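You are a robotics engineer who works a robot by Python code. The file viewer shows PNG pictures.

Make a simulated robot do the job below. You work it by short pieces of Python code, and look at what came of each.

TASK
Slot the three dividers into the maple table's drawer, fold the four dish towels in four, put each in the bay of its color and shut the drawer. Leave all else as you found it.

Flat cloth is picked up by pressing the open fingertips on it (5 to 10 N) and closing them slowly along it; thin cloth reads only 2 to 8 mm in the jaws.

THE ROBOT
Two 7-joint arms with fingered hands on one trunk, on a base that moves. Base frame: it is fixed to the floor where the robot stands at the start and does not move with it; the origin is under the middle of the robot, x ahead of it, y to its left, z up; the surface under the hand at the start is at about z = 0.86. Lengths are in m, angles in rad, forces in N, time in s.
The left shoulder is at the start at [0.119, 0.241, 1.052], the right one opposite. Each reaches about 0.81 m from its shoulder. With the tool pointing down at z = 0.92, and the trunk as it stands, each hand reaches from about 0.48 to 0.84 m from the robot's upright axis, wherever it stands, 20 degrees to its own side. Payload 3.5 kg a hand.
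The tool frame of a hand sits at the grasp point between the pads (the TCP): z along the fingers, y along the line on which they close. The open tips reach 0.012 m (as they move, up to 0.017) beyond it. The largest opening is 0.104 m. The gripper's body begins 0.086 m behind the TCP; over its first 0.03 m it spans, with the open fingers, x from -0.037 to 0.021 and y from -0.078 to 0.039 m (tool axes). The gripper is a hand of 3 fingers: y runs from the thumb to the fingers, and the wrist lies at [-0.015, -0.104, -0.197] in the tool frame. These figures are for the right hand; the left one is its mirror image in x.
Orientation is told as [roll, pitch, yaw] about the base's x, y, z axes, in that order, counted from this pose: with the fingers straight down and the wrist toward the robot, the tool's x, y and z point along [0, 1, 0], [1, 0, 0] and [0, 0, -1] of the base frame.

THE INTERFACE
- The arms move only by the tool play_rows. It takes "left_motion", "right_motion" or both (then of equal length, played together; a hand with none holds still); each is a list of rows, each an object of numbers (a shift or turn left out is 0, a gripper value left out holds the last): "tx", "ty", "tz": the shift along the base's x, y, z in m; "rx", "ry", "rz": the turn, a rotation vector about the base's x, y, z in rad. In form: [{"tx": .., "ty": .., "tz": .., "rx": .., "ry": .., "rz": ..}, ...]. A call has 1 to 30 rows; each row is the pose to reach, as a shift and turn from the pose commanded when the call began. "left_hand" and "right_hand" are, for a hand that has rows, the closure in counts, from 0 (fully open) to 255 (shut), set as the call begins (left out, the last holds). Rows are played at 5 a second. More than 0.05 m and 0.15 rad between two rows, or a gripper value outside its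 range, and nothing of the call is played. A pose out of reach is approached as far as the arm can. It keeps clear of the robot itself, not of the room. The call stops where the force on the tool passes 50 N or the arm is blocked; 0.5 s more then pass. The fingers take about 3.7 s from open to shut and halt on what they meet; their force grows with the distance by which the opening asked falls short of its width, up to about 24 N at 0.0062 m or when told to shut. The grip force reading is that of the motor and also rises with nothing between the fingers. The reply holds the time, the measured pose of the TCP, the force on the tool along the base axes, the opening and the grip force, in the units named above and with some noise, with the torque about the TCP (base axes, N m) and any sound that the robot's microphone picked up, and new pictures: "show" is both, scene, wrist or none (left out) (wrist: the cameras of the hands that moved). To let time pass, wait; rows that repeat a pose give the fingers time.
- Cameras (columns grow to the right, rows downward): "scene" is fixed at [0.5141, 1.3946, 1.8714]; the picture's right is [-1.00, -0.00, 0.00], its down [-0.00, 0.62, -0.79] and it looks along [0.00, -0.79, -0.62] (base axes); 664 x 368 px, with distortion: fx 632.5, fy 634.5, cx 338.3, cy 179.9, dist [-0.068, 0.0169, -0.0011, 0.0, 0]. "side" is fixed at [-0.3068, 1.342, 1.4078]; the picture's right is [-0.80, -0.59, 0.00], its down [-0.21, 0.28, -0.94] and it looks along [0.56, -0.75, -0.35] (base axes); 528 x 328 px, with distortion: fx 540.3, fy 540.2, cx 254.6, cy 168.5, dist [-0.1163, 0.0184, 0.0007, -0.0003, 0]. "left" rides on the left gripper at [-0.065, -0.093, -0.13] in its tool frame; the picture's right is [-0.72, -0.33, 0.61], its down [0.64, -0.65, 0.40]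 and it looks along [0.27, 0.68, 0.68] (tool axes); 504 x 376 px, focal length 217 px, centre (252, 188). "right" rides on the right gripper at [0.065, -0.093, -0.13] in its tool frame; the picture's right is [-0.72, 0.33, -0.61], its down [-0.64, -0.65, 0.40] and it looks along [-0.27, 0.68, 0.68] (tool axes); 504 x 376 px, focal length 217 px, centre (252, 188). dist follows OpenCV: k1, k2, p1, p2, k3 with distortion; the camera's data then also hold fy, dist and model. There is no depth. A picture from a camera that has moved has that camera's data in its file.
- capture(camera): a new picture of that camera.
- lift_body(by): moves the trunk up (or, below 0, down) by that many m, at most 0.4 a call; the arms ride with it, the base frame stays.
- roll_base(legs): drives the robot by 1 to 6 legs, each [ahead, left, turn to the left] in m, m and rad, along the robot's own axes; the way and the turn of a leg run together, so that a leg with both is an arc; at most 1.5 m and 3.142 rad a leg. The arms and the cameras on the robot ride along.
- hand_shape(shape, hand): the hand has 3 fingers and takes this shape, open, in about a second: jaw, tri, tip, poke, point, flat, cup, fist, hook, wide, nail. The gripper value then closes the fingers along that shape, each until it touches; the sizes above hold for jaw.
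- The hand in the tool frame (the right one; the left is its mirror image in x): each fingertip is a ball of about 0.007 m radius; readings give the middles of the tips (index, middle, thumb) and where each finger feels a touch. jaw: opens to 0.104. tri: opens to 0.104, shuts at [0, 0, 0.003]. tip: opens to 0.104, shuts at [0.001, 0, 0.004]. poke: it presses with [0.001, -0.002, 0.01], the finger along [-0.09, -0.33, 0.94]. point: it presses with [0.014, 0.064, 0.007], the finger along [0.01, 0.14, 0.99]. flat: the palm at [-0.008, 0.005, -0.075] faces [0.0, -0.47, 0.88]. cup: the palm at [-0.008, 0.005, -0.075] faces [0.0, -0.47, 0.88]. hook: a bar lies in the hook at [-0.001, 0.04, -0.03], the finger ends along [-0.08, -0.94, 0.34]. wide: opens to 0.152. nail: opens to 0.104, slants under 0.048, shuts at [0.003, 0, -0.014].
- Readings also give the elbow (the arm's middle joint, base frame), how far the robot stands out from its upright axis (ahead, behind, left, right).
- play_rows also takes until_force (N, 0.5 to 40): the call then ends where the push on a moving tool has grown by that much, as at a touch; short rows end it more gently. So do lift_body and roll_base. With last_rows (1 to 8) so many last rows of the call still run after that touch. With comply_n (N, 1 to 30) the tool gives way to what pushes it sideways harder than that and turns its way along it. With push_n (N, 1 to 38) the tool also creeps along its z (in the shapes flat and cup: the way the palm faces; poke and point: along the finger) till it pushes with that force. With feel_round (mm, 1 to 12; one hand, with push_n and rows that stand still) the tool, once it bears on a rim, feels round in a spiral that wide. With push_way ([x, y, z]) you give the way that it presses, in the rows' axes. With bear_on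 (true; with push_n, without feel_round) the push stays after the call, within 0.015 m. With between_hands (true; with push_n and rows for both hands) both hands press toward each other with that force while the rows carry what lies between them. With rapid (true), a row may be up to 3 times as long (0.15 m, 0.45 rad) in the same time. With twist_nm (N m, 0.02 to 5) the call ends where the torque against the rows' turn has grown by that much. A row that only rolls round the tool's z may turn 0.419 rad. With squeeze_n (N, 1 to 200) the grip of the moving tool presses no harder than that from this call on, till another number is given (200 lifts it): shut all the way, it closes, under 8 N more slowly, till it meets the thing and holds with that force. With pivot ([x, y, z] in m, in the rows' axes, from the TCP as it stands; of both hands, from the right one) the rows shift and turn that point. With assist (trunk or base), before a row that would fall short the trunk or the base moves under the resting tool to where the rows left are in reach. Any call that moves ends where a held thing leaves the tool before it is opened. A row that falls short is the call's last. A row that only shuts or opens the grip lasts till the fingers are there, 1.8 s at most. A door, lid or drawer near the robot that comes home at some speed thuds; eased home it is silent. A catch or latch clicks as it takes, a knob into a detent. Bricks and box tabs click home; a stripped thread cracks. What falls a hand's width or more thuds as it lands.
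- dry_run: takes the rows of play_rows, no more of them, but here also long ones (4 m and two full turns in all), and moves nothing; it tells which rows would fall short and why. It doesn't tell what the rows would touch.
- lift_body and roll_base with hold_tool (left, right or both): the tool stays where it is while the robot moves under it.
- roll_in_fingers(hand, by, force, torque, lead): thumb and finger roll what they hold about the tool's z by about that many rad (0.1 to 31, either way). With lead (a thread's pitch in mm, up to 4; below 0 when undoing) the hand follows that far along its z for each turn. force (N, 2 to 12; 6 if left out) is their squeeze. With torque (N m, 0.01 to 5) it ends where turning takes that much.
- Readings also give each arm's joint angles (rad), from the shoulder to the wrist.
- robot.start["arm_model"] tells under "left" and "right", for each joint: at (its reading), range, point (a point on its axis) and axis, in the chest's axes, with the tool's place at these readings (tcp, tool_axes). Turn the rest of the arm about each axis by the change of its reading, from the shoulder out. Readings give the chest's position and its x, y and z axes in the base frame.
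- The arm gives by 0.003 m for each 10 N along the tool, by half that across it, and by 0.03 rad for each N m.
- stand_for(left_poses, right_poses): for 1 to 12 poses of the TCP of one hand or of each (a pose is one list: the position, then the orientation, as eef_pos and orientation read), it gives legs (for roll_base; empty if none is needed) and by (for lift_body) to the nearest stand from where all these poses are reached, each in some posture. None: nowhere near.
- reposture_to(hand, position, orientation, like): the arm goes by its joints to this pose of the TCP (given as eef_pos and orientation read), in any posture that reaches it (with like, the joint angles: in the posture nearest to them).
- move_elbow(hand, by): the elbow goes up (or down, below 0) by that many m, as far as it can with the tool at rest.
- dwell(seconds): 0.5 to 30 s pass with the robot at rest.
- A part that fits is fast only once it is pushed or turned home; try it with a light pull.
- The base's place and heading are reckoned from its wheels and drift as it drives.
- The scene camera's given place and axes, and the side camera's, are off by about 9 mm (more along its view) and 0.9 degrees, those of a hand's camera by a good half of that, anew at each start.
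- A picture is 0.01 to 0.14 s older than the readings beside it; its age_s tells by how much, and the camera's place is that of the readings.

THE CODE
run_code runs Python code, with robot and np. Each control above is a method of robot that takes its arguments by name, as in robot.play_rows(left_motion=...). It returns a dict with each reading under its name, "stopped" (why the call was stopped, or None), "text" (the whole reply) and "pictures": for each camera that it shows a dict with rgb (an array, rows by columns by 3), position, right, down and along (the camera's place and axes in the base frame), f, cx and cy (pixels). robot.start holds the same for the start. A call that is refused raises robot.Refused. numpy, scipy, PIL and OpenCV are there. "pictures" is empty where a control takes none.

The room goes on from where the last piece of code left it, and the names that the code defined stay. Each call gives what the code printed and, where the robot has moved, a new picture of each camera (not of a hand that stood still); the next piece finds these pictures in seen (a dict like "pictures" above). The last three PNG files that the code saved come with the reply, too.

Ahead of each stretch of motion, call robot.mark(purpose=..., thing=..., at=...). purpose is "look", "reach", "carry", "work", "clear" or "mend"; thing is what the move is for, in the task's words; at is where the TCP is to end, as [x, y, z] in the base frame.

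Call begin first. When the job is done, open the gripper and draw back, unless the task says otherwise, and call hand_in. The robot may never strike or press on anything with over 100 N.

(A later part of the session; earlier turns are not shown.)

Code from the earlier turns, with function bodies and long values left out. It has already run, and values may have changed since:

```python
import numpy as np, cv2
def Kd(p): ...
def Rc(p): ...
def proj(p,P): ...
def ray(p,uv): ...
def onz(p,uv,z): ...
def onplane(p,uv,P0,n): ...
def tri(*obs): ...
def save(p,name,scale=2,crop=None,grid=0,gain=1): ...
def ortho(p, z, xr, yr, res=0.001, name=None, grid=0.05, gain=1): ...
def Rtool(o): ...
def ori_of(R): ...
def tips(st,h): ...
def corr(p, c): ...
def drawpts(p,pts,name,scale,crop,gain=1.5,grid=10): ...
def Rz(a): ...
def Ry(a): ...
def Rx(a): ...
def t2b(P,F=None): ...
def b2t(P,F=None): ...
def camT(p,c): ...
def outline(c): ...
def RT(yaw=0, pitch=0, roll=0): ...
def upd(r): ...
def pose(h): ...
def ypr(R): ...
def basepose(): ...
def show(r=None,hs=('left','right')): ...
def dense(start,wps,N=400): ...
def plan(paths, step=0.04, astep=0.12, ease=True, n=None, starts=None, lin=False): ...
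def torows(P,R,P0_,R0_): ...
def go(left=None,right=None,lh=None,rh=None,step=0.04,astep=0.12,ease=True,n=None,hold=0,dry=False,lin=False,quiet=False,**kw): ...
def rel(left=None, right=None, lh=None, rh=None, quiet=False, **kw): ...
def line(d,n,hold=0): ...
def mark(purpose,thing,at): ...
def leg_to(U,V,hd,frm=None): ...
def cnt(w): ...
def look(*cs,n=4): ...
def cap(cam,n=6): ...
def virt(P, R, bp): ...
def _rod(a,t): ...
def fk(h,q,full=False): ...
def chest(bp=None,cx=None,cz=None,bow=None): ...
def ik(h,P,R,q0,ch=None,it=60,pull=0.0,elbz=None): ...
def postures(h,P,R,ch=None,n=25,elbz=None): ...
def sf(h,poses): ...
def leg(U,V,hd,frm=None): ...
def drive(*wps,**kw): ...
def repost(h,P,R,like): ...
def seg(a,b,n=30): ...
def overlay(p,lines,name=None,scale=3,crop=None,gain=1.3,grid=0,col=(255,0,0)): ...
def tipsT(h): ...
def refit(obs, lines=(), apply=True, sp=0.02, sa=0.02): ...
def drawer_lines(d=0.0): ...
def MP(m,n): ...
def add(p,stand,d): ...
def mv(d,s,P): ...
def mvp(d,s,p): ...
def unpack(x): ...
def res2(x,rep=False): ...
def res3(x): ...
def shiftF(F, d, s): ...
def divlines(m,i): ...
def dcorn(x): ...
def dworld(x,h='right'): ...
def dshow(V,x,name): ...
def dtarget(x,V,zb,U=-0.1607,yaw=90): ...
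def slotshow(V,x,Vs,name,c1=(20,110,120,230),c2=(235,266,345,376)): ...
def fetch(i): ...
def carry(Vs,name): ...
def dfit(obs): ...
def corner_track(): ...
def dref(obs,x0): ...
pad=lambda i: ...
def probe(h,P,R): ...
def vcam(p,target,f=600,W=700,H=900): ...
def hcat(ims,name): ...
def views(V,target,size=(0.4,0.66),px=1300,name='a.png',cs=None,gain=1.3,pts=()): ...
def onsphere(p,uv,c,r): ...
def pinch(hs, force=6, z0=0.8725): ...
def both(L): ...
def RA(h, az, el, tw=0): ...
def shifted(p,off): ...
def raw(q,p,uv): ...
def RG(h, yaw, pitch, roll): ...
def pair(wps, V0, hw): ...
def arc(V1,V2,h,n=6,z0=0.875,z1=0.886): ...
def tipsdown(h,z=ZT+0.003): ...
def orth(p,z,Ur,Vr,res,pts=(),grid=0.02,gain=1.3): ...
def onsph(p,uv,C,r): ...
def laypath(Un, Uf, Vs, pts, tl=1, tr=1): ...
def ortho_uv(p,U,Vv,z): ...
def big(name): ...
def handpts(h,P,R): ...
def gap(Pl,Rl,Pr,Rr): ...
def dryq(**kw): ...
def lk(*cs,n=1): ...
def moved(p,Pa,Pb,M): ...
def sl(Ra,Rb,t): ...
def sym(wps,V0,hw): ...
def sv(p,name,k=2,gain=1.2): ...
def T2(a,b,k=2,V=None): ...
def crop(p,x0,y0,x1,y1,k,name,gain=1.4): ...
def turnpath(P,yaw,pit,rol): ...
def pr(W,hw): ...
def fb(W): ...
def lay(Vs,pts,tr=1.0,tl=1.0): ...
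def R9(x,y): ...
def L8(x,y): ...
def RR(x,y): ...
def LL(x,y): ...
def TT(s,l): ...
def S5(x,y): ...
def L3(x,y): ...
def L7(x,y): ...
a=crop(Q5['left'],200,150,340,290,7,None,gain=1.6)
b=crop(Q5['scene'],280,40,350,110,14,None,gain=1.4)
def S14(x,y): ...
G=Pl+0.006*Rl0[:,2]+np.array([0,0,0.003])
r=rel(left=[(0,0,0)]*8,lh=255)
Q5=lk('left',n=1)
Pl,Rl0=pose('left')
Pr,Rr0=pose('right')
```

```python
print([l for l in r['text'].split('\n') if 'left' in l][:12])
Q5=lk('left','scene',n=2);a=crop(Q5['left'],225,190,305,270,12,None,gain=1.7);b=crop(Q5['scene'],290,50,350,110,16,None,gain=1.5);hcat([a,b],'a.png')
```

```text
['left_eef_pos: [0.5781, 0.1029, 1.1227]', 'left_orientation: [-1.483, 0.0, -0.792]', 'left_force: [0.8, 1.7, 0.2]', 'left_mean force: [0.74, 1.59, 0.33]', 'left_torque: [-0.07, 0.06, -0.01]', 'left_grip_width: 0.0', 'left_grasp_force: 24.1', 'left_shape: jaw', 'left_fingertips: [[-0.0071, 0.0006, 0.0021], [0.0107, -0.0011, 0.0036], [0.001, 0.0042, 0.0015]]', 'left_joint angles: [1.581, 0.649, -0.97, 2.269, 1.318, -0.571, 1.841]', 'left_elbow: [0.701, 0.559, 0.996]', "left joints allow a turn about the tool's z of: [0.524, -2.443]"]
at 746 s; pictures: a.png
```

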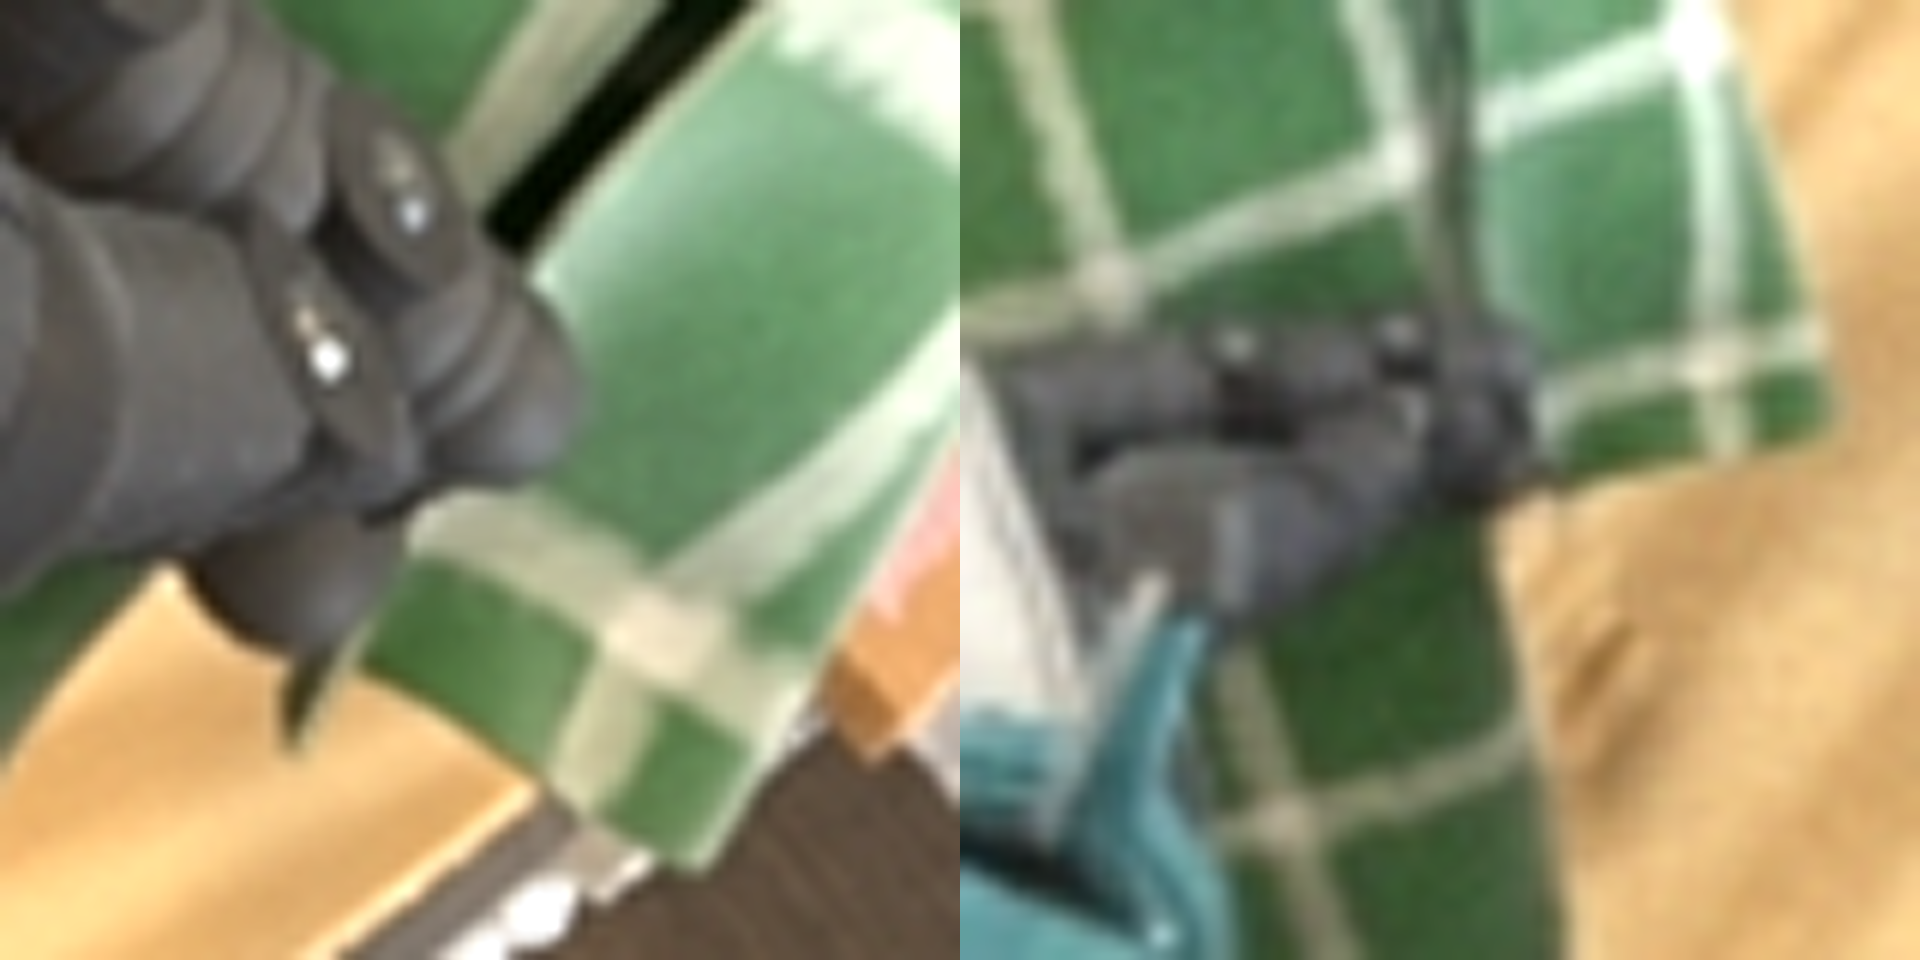

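```python
mark('mend','green dish towel',tuple(Pl))
r=rel(left=[(0,0,0)]*7,lh=cnt(0.04))
Q5=lk('left','scene',n=1)
a=crop(Q5['left'],200,150,340,290,7,None,gain=1.6);b=crop(Q5['scene'],280,40,350,110,14,None,gain=1.4);hcat([a,b],'a.png');print(tipsT('left'))
```

```text
t=749.1 stopped=None base [-0.37   0.165 -0.125] chest z 1.0548
  left [0.0287 0.0987 1.1227] [-26.7  -0.  -85. ] F [0.2 1.8 0.1] w 0.0397 gf 0.1 elb [-0.    0.57  1.  ] q [1.58, 0.65, -0.97, 2.27, 1.32, -0.57, 1.84]
  | left joints allow a turn about the tool's z of: [0.524, -2.443]
[[0.0512 0.083  1.1286]
 [0.0511 0.0841 1.1114]
 [0.0022 0.1084 1.1213]]
at 750 s; pictures: scene, left, side, a.png
```

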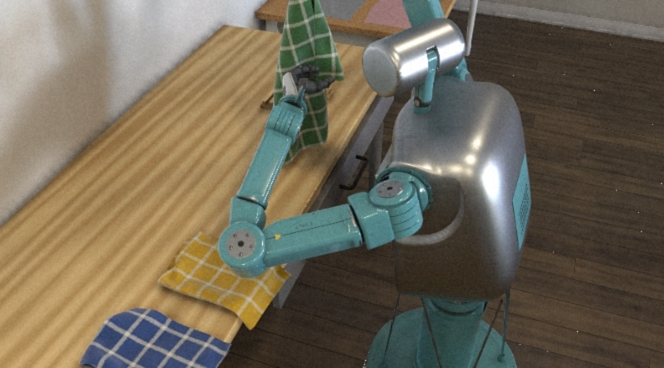

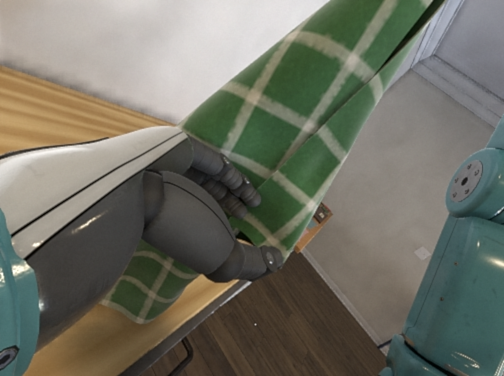

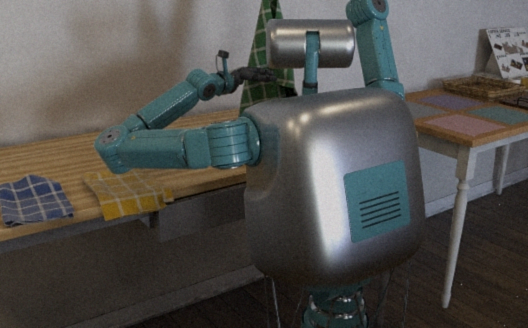

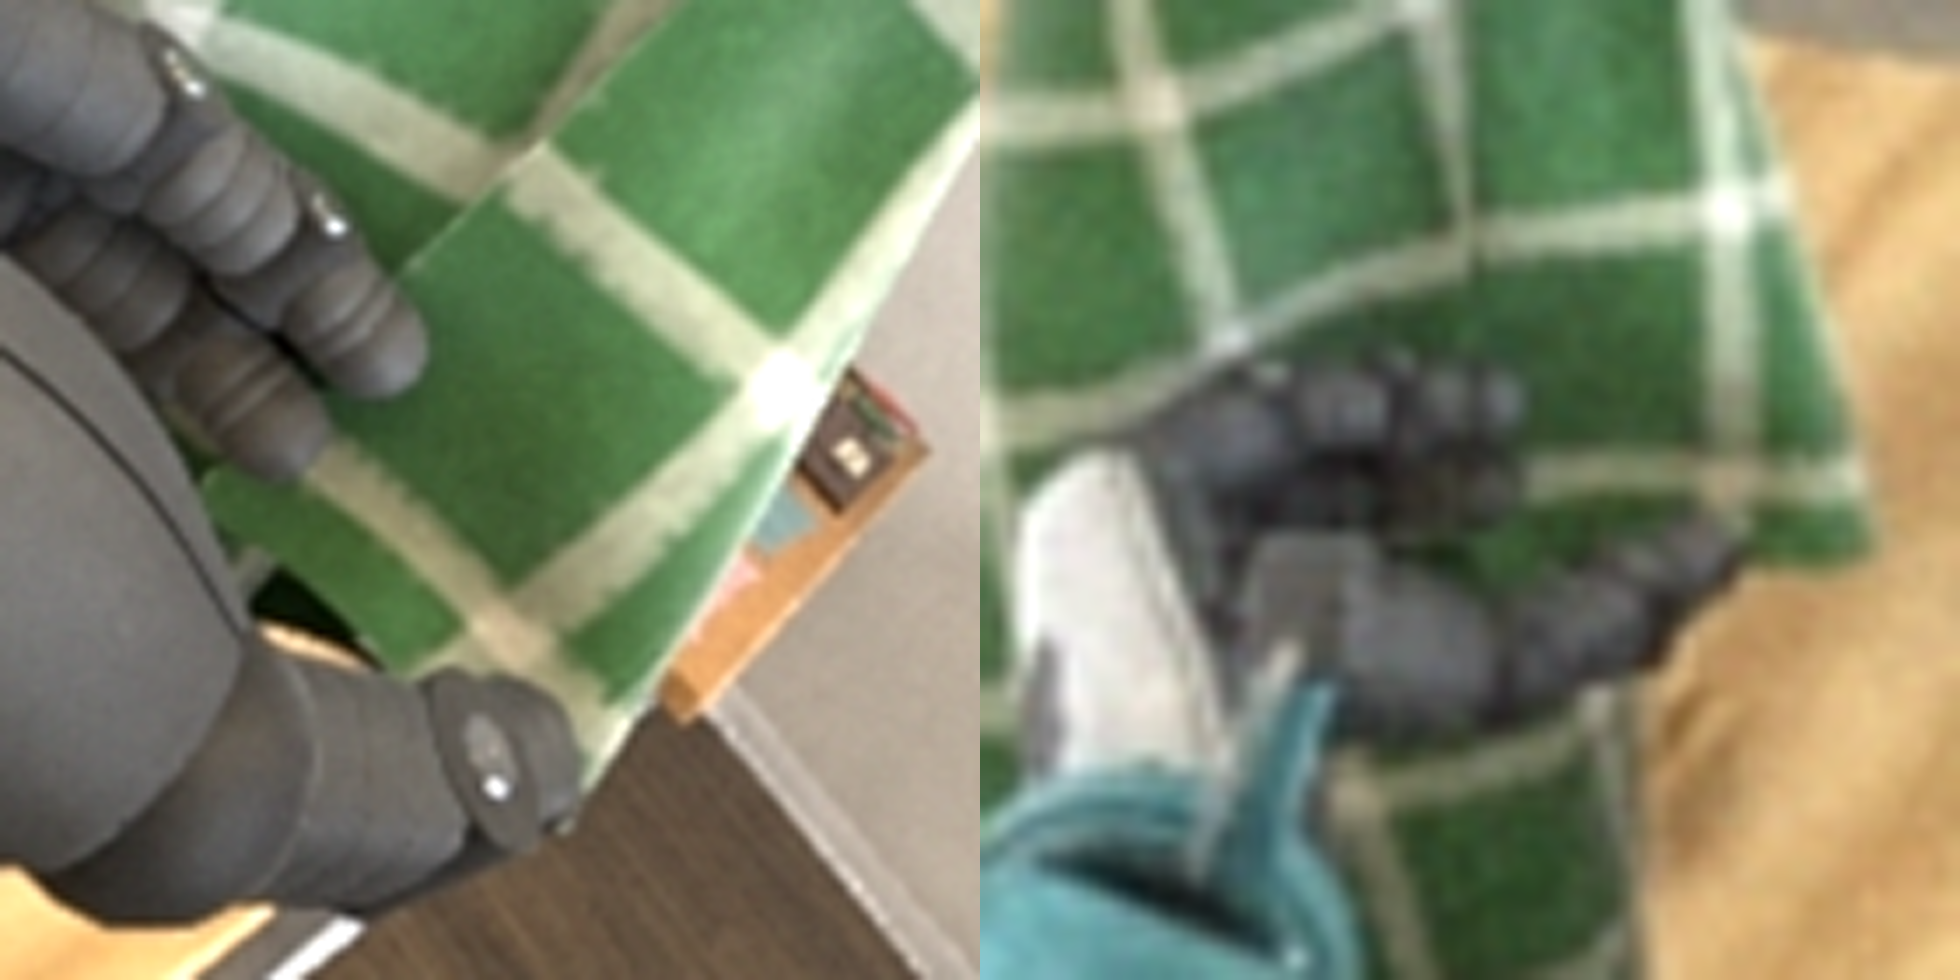

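```python
Rs=RA('left',-22,-25,-22);print(np.round(Rs,2))
L=[((0.036,0.125,1.108),RA('left',-25,-5,-8)),((0.036,0.150,1.082),Rs)]
d=dryq(left=L+[((0.018,0.10,1.085),Rs),((0.018,0.10,1.12),Rs),((0.04,0.125,1.125),Rs)]);print(d)
if 'every' in d:
    r=go(left=L,step=0.015,hold=2)
    Q6=lk('left','scene','right',n=1)
    a=crop(Q6['left'],200,100,380,280,5.4,None,gain=1.6);b=crop(Q6['scene'],280,40,350,110,14,None,gain=1.4);hcat([a[:970],b[:970]],'a.png');print(tipsT('left'))
    crop(Q6['right'],120,230,290,376,6,'b.png',gain=1.6)
```

```text
[[-0.49  0.8  -0.34]
 [-0.22 -0.49 -0.84]
 [-0.84 -0.34  0.42]]
every row is in reach
t=756.1 stopped=None base [-0.37   0.165 -0.125] chest z 1.0541
  left [0.0355 0.1503 1.0818] [ -31.8  -19.5 -116.6] F [0.6 0.3 0.4] w 0.0397 gf 0.1 elb [-0.07  0.61  0.92] q [1.15, 0.82, -0.9, 2.39, 1.31, -0.27, 2.13]
  | left joints allow a turn about the tool's z of: [6.283, -2.269]
[[0.0592 0.1353 1.0794]
 [0.0502 0.1312 1.0653]
 [0.0114 0.1611 1.0916]]
at 758 s; pictures: scene, left, side, a.png, b.png
```

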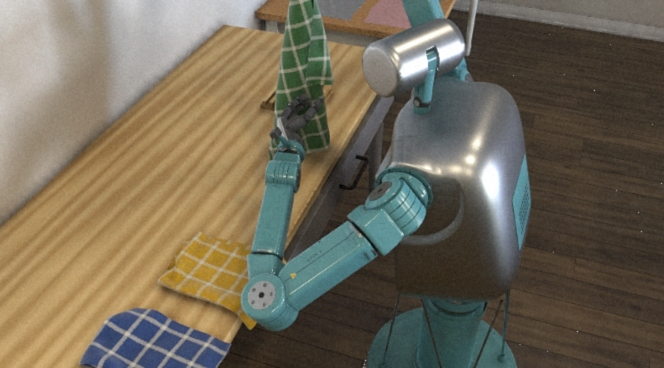

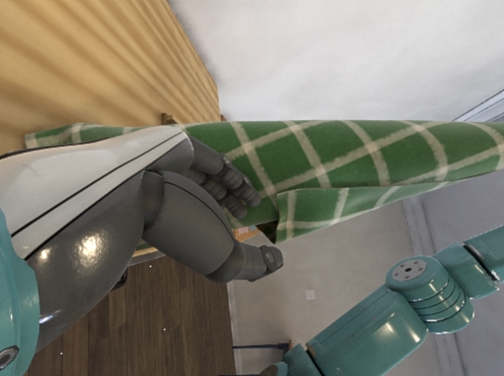

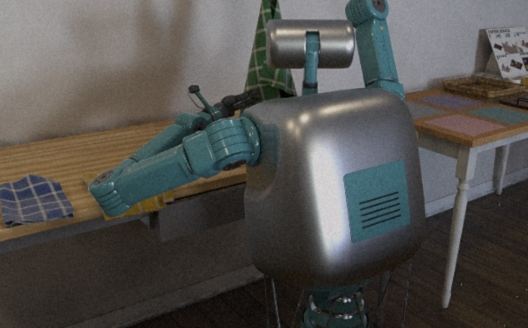

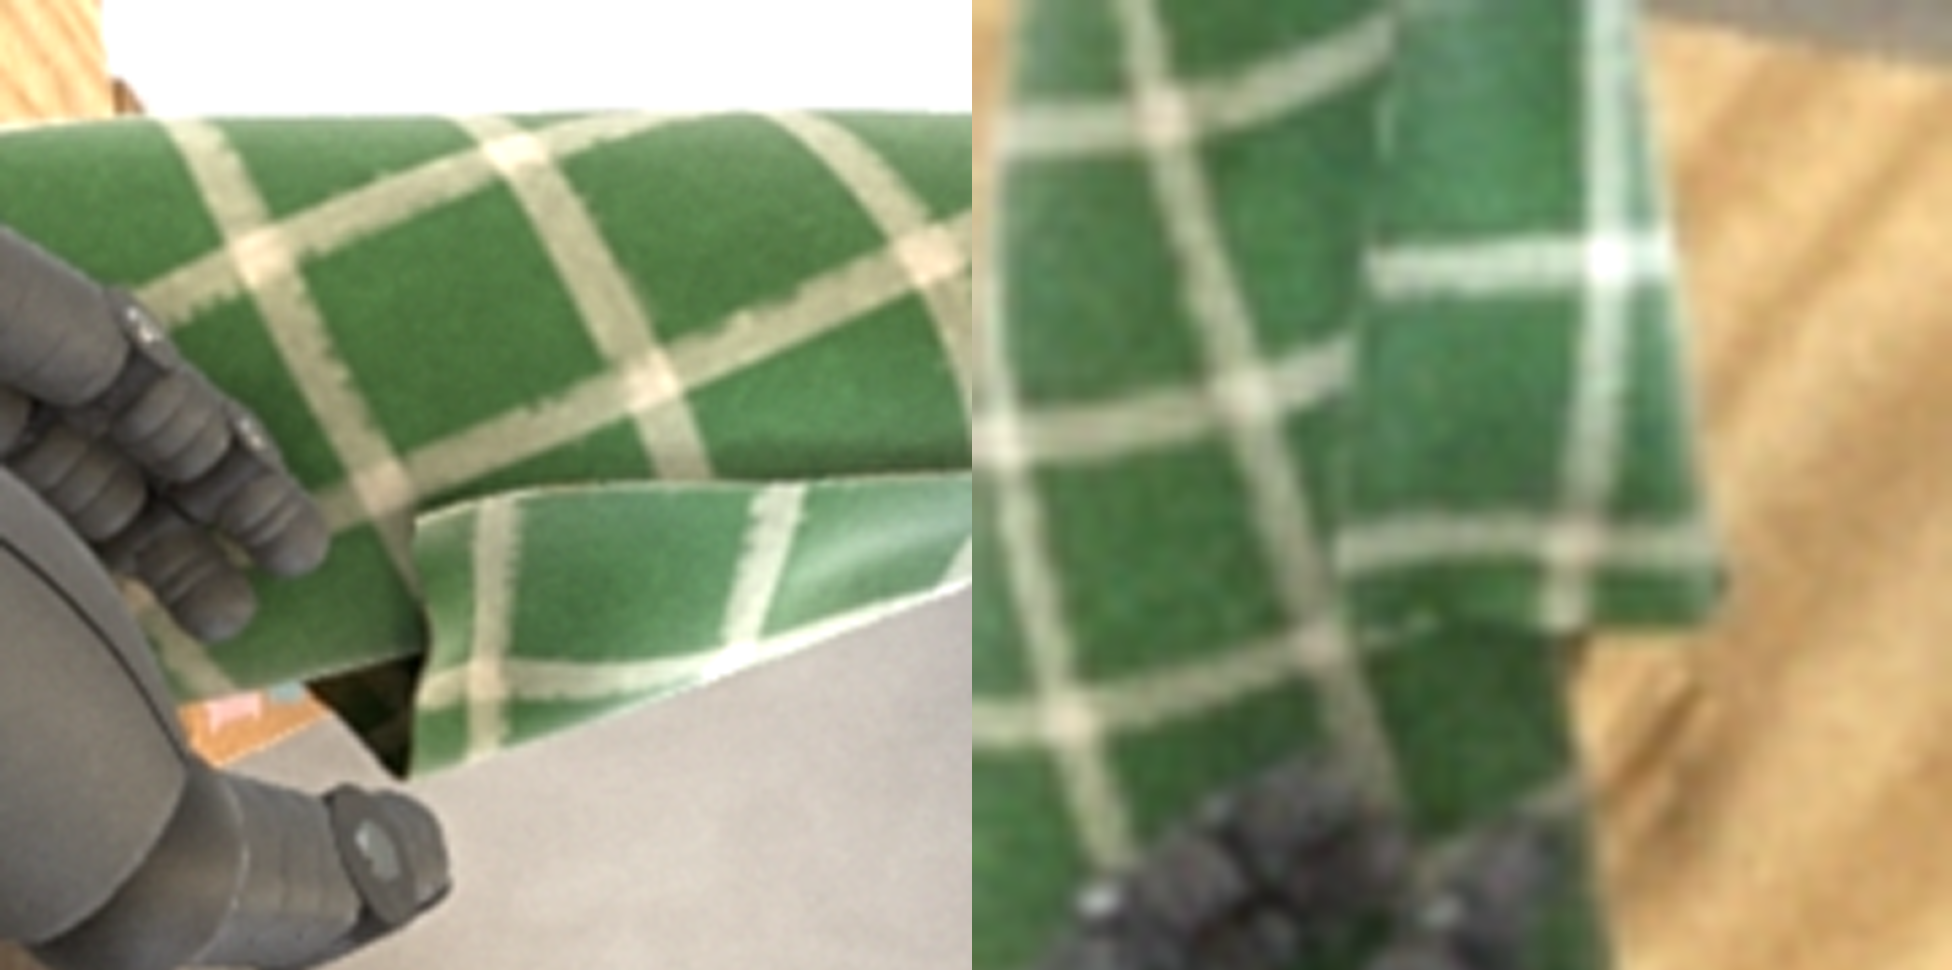

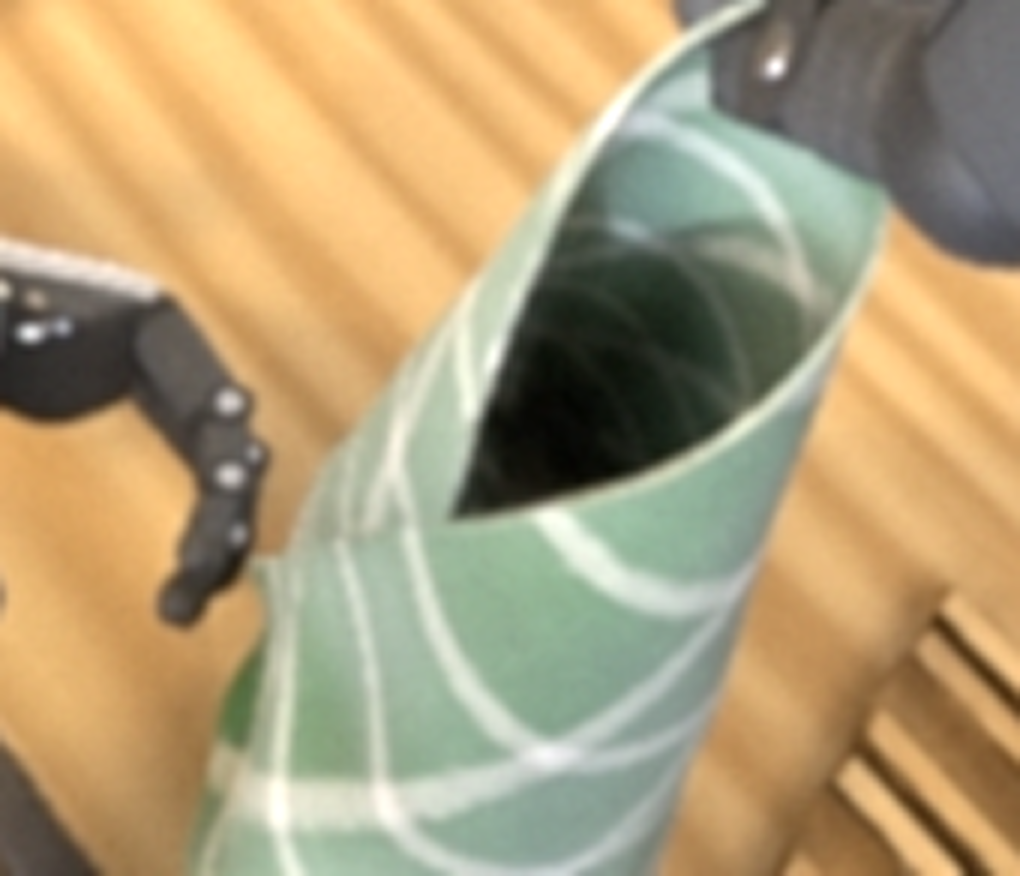

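```python
Qs=Q6
def S14(x,y): return (280+(x-972)/14,40+y/14)
def L5(x,y): return (200+x/5.4,100+y/5.4)
for nm,s,l in [('corner',(1338,630),(415,517)),('stripe at edge',(1338,552),(502,497)),('edge s2',(1368,275),(783,483)),('cross',(1578,545),(487,682)),('bottom at stripe',(1565,625),(420,692)),('outer',(1715,622),(407,777)),('body b',(1322,645),(385,487)),('body a',(1243,398),(650,380)),('body c',(1065,722),(260,255)),('body bnd',(1580,790),(215,695))]:
    X,e=TT(S14(*s),L5(*l));print(nm,np.round(X,4),e)
print('corner via right',tri((Q6['left'],L5(413,515)),(Q6['right'],(120+255/6-0.5,230+565/6-0.5))))
```

```text
corner [0.0618 0.1229 1.1009] [0.9, 2.3]
stripe at edge [0.0626 0.1211 1.1154] [0.6, 1.4]
edge s2 [0.0596 0.1101 1.1624] [0.6, 1.6]
cross [0.0314 0.0926 1.1073] [0.2, 0.6]
bottom at stripe [0.0313 0.0993 1.0953] [0.3, 0.8]
outer [0.0136 0.0765 1.0876] [0.2, 0.4]
body b [0.0672 0.1198 1.0958] [0.4, 1.1]
body a [0.0784 0.1216 1.1422] [0.5, 1.4]
body c [0.1081 0.135  1.0814] [0.7, 1.9]
body bnd [0.0354 0.0843 1.0527] [0.4, 0.8]
corner via right (array([0.0607, 0.1184, 1.0998]), [0.3, 0.2])
at 758 s; pictures: none, as the robot has not moved
```

```python
Rs=RA('left',-25,0,-8)
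L=[((0.036,0.125,1.07),RA('left',-24,-12,-15)),((0.05,0.085,1.068),Rs)]
d=dryq(left=L);print(d)
if 'every' in d:
    mark('reach','green dish towel',(0.05,0.085,1.11))
    r=go(left=L,lh=cnt(0.09),step=0.01,hold=3)
    Q6=lk('left','scene','right',n=1)
    a=crop(Q6['left'],170,90,410,330,4,None,gain=1.6);b=crop(Q6['scene'],270,30,366,126,10,None,gain=1.4);hcat([a,b],'a.png');print(tipsT('left'))
    crop(Q6['right'],120,230,290,376,6,'b.png',gain=1.4)
```

```text
every row is in reach
t=760.1 stopped=None base [-0.37   0.165 -0.125] chest z 1.0541
  left [0.0499 0.0848 1.0684] [-25.   -8.3 -90.2] F [-0.7  1.5  0.2] w 0.0905 gf 0.1 elb [-0.01  0.56  0.95] q [1.42, 0.61, -1.02, 2.24, 1.18, -0.54, 1.94]
  | left joints allow a turn about the tool's z of: [6.283, -2.443]
[[0.0951 0.0595 1.0665]
 [0.0936 0.0593 1.0496]
 [0.001  0.1049 1.0766]]
at 762 s; pictures: scene, left, side, a.png, b.png
```

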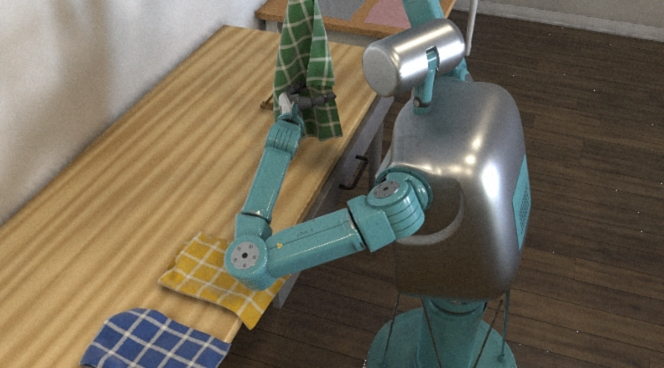

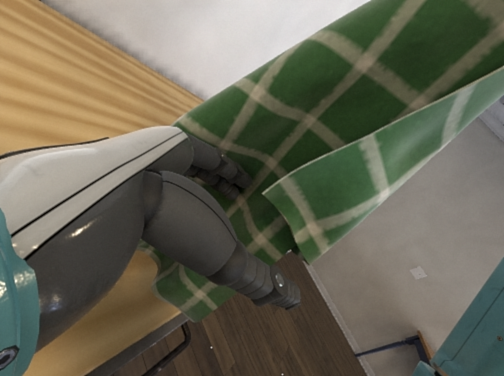

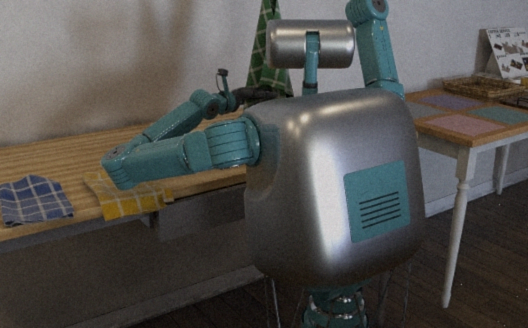

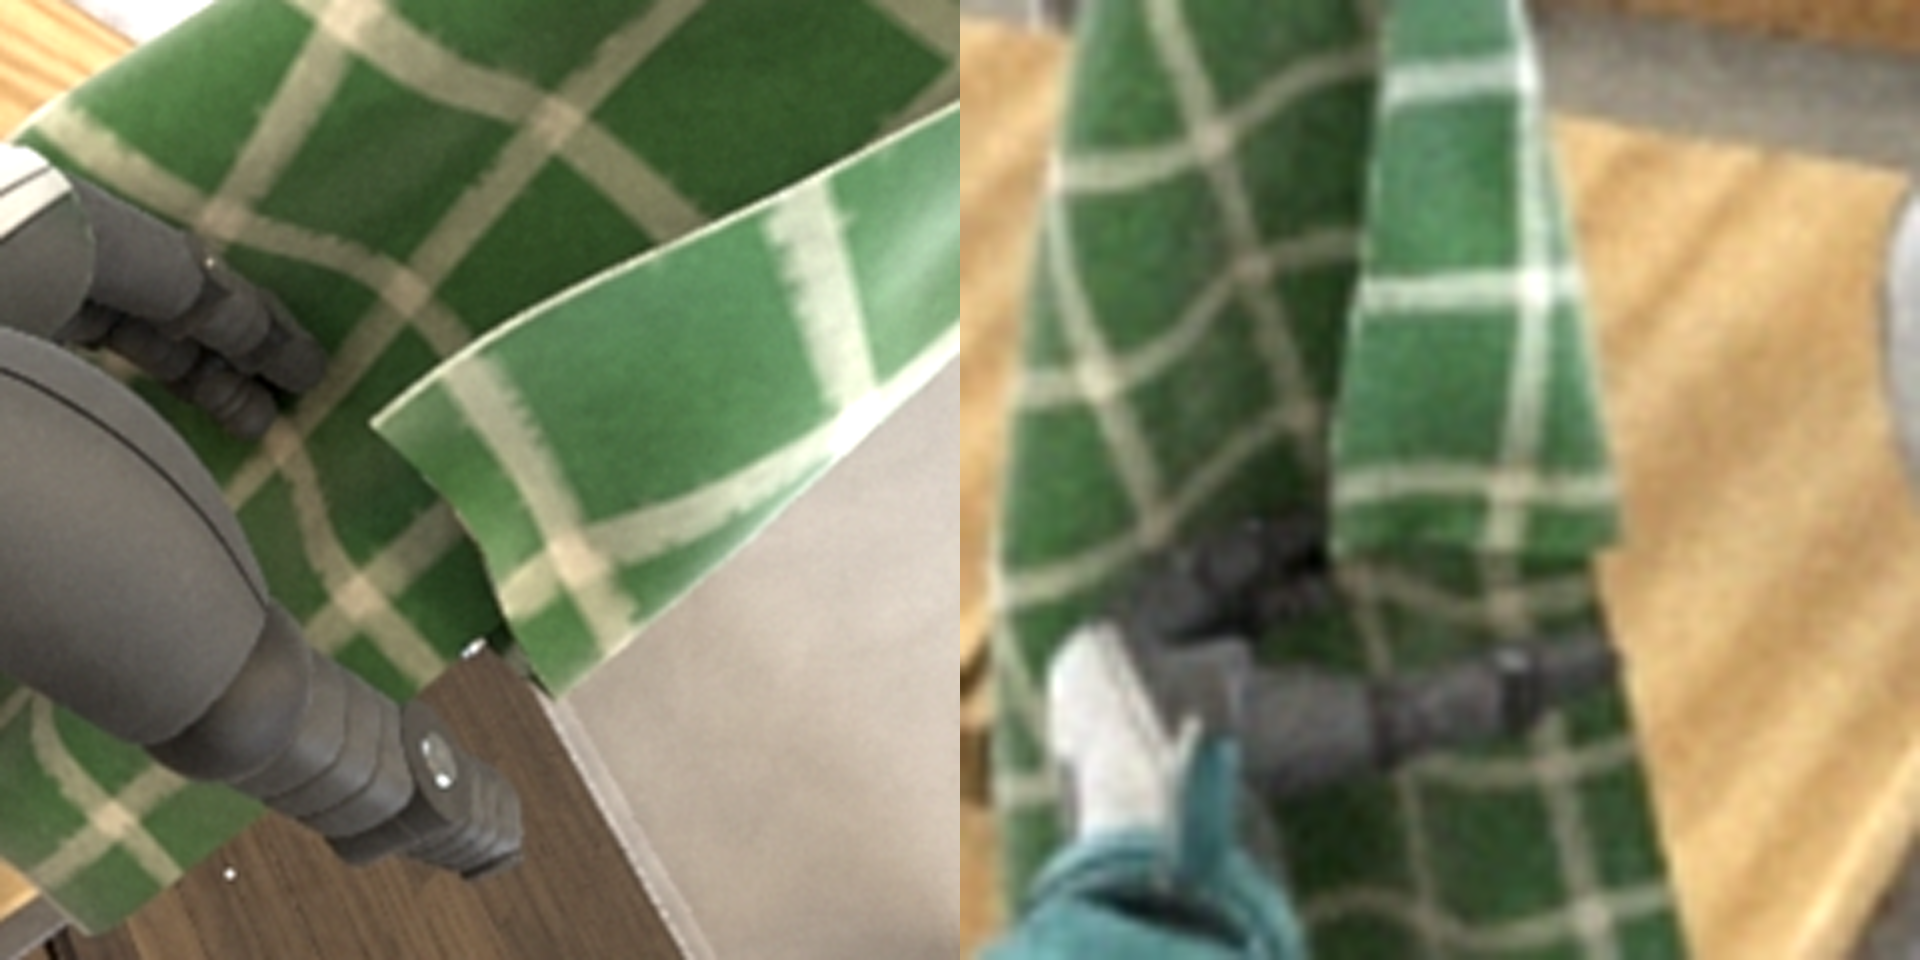

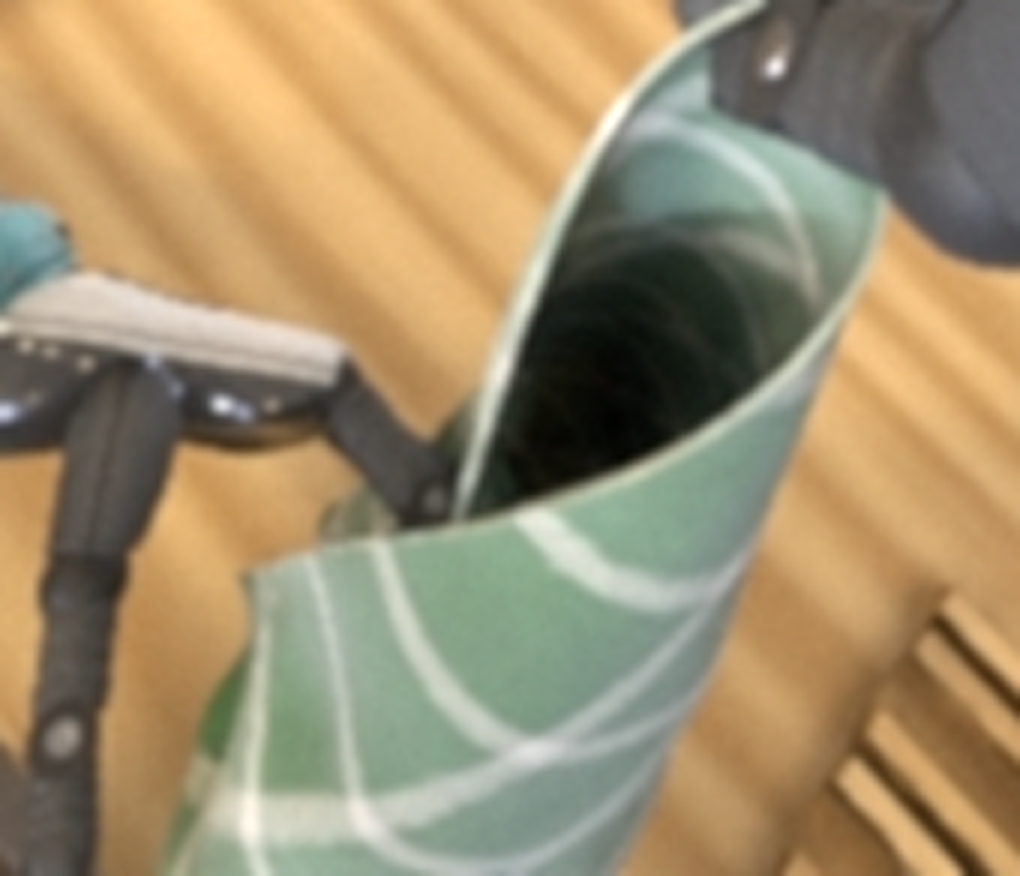

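```python
Qs=Q6;Pl,Rl0=pose('left')
def L4(x,y): return (170+x/4,90+y/4)
def S10(x,y): return (270+(x-960)/10,30+y/10)
def Rr6(x,y): return (120+x/6-0.5,230+y/6-0.5)
def LR(l,rr): l=L4(*l);return tri((Q6['left'],(l[0]-0.5,l[1]-0.5)),(Q6['right'],Rr6(*rr)))
for nm,l,rr in [('corner',(372,422),(245,575)),('stripe at edge',(462,360),(265,572)),('edge s2',(798,190),(312,553)),('cross',(575,560),(255,815))]:
    X,e=LR(l,rr);print(nm,np.round(X,4),e,'tool',np.round(Rl0.T@(X-Pl),4))
for nm,s,l in [('corner',(1333,555),(372,422)),('cross',(1510,485),(575,560)),('bottom',(1500,552),(510,610))]:
    X,e=TT(S10(*s),L4(*l));print(nm,np.round(X,4),e,'tool',np.round(Rl0.T@(X-Pl),4))
```

```text
corner [0.0581 0.1185 1.0987] [0.2, 0.1] tool [-0.0291 -0.0112 -0.0339]
stripe at edge [0.0594 0.1132 1.1142] [0.1, 0.1] tool [-0.045  -0.01   -0.0296]
edge s2 [0.0578 0.101  1.1657] [3.6, 1.9] tool [-0.0964 -0.0137 -0.0177]
cross [0.028  0.0757 1.1043] [2.7, 1.8] tool [-0.0331 -0.021   0.0177]
corner [0.0571 0.1278 1.1032] [0.8, 3.2] tool [-0.0328 -0.0166 -0.0419]
cross [0.0268 0.0927 1.109 ] [0.4, 1.5] tool [-0.0366 -0.0299  0.0028]
bottom [0.0246 0.1066 1.0994] [0.2, 0.7] tool [-0.026  -0.0363 -0.0089]
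at 762 s; pictures: none, as the robot has not moved
```

```python
Rs=RA('left',-28,3,-3)
r=go(left=[((0.049,0.090,1.095),RA('left',-26,2,-5)),((0.046,0.101,1.117),Rs)],step=0.012,quiet=True)
r=rel(left=[(0,0,0)]*8,lh=cnt(0.03))
Q6=lk('left','scene','right',n=1)
a=crop(Q6['left'],190,130,370,310,5.4,None,gain=1.6);b=crop(Q6['right'],120,256,240,376,8,None,gain=1.4);hcat([a[:960],b],'a.png');print(tipsT('left'))
```

```text
t=766.4 stopped=None base [-0.37   0.165 -0.125] chest z 1.0546
  left [0.0465 0.1012 1.1163] [-27.6  -3.1 -86.8] F [-0.1  1.6  0.2] w 0.0281 gf 0.2 elb [-0.    0.57  0.99] q [1.57, 0.66, -0.99, 2.2, 1.46, -0.54, 1.73]
  | left joints allow a turn about the tool's z of: [0.349, -2.443]
[[0.0647 0.0873 1.1208]
 [0.0641 0.089  1.104 ]
 [0.0242 0.1093 1.1171]]
at 768 s; pictures: scene, left, side, a.png
```

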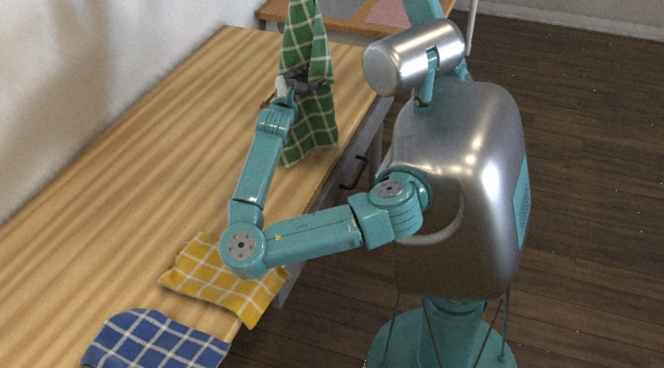

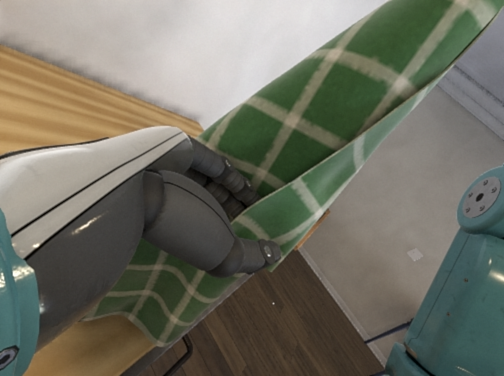

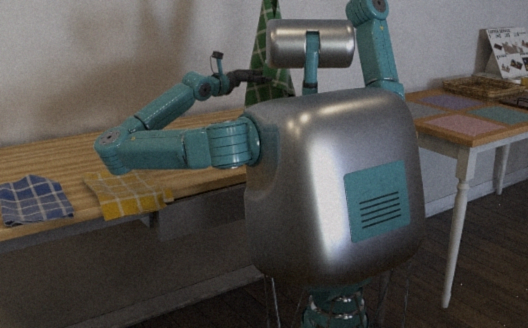

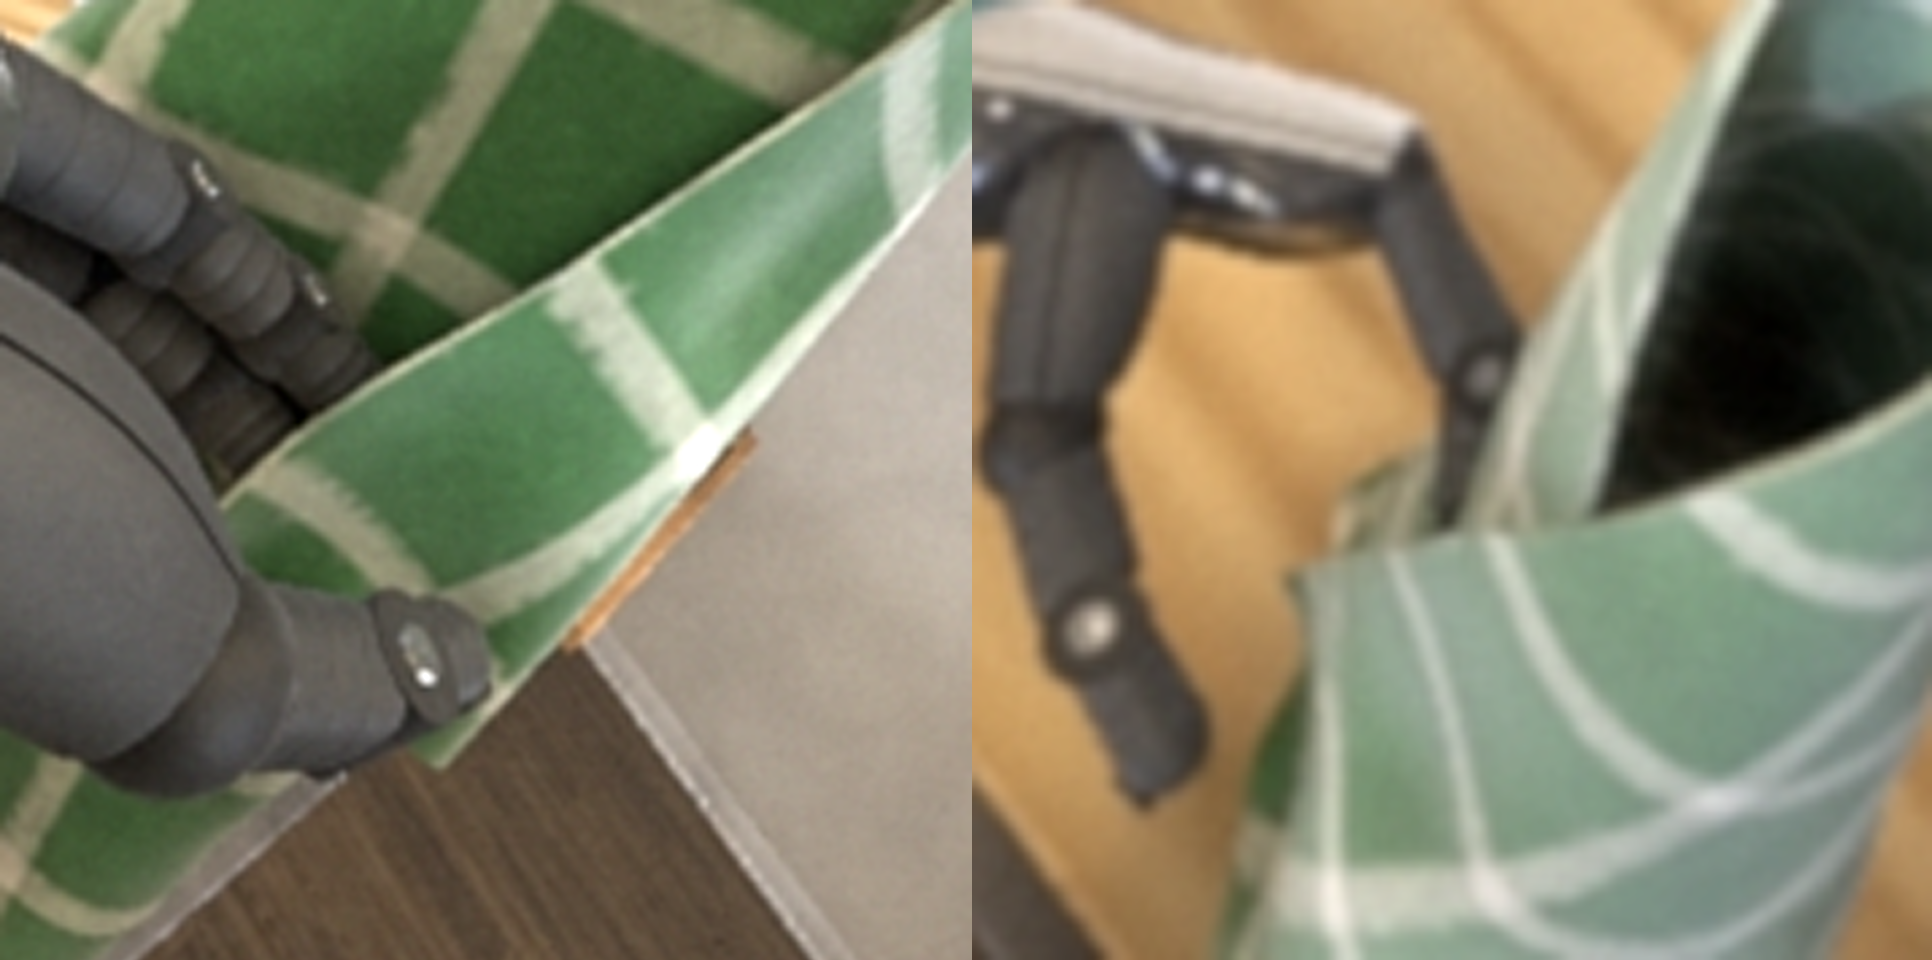

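```python
r=rel(left=[(0,0,0)]*8,lh=255)
print([l for l in r['text'].split('\n') if 'left_fingertips' in l or 'left_touch' in l])
Pl,Rl0=pose('left');Pr,Rr0=pose('right');print(np.linalg.norm(Pl-Pr))
Le=RG('left',22,25,30);Re=RT(-35,25,25)
L=[((0.03,0.16,1.135),sl(Rl0,Le,0.12)),((0.025,0.24,1.195),sl(Rl0,Le,0.4)),((0.015,0.295,1.295),sl(Rl0,Le,0.75)),((0.0,0.305,1.36),Le)]
Rr=[((0.085,0.075,1.385),sl(Rr0,Re,0.15)),((0.06,0.055,1.385),sl(Rr0,Re,0.45)),((0.025,0.04,1.375),sl(Rr0,Re,0.8)),((0.0,0.035,1.36),Re)]
print([round(np.linalg.norm(np.array(a[0])-np.array(b[0])),3) for a,b in zip(L,Rr)])
d=dryq(left=L,right=Rr,step=0.022);print(d)
print([gap(np.array(a),b,np.array(c),d_) for (a,b),(c,d_) in zip(L,Rr)])
Q6=lk('left',n=1);crop(Q6['left'],190,130,370,310,5.4,'a.png',gain=1.6)
```

```text
t=773.1 stopped=None base [-0.37   0.165 -0.125] chest z 1.0546
  left [0.0466 0.1012 1.1163] [-27.6  -3.1 -86.8] F [-0.2  1.5  0. ] w 0.0 gf 24.0 elb [-0.    0.57  0.99] q [1.57, 0.66, -0.99, 2.2, 1.46, -0.54, 1.73]
  | left joints allow a turn about the tool's z of: [0.349, -2.443]
['left_fingertips: [[-0.0076, 0.0033, 0.0044], [0.0131, -0.001, 0.0044], [0.001, -0.0038, 0.0039]]']
0.27303080412290476
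[np.float64(0.27), np.float64(0.267), np.float64(0.267), np.float64(0.27)]
right hand would fall short: row 14, 15, 16, 17 (row 14: joint 1, 6 at its end (1 is at the shoulder); short by 0.008 m and 0.052 rad; the last pose is in reach with the trunk moved by 0.05 m; with assist the robot looks for a pla
[(np.float64(0.234), 1, 0), (np.float64(0.236), 1, 0), (np.float64(0.24), 6, 6), (np.float64(0.196), 6, 6)]
at 774 s; pictures: scene, left, side, a.png
```

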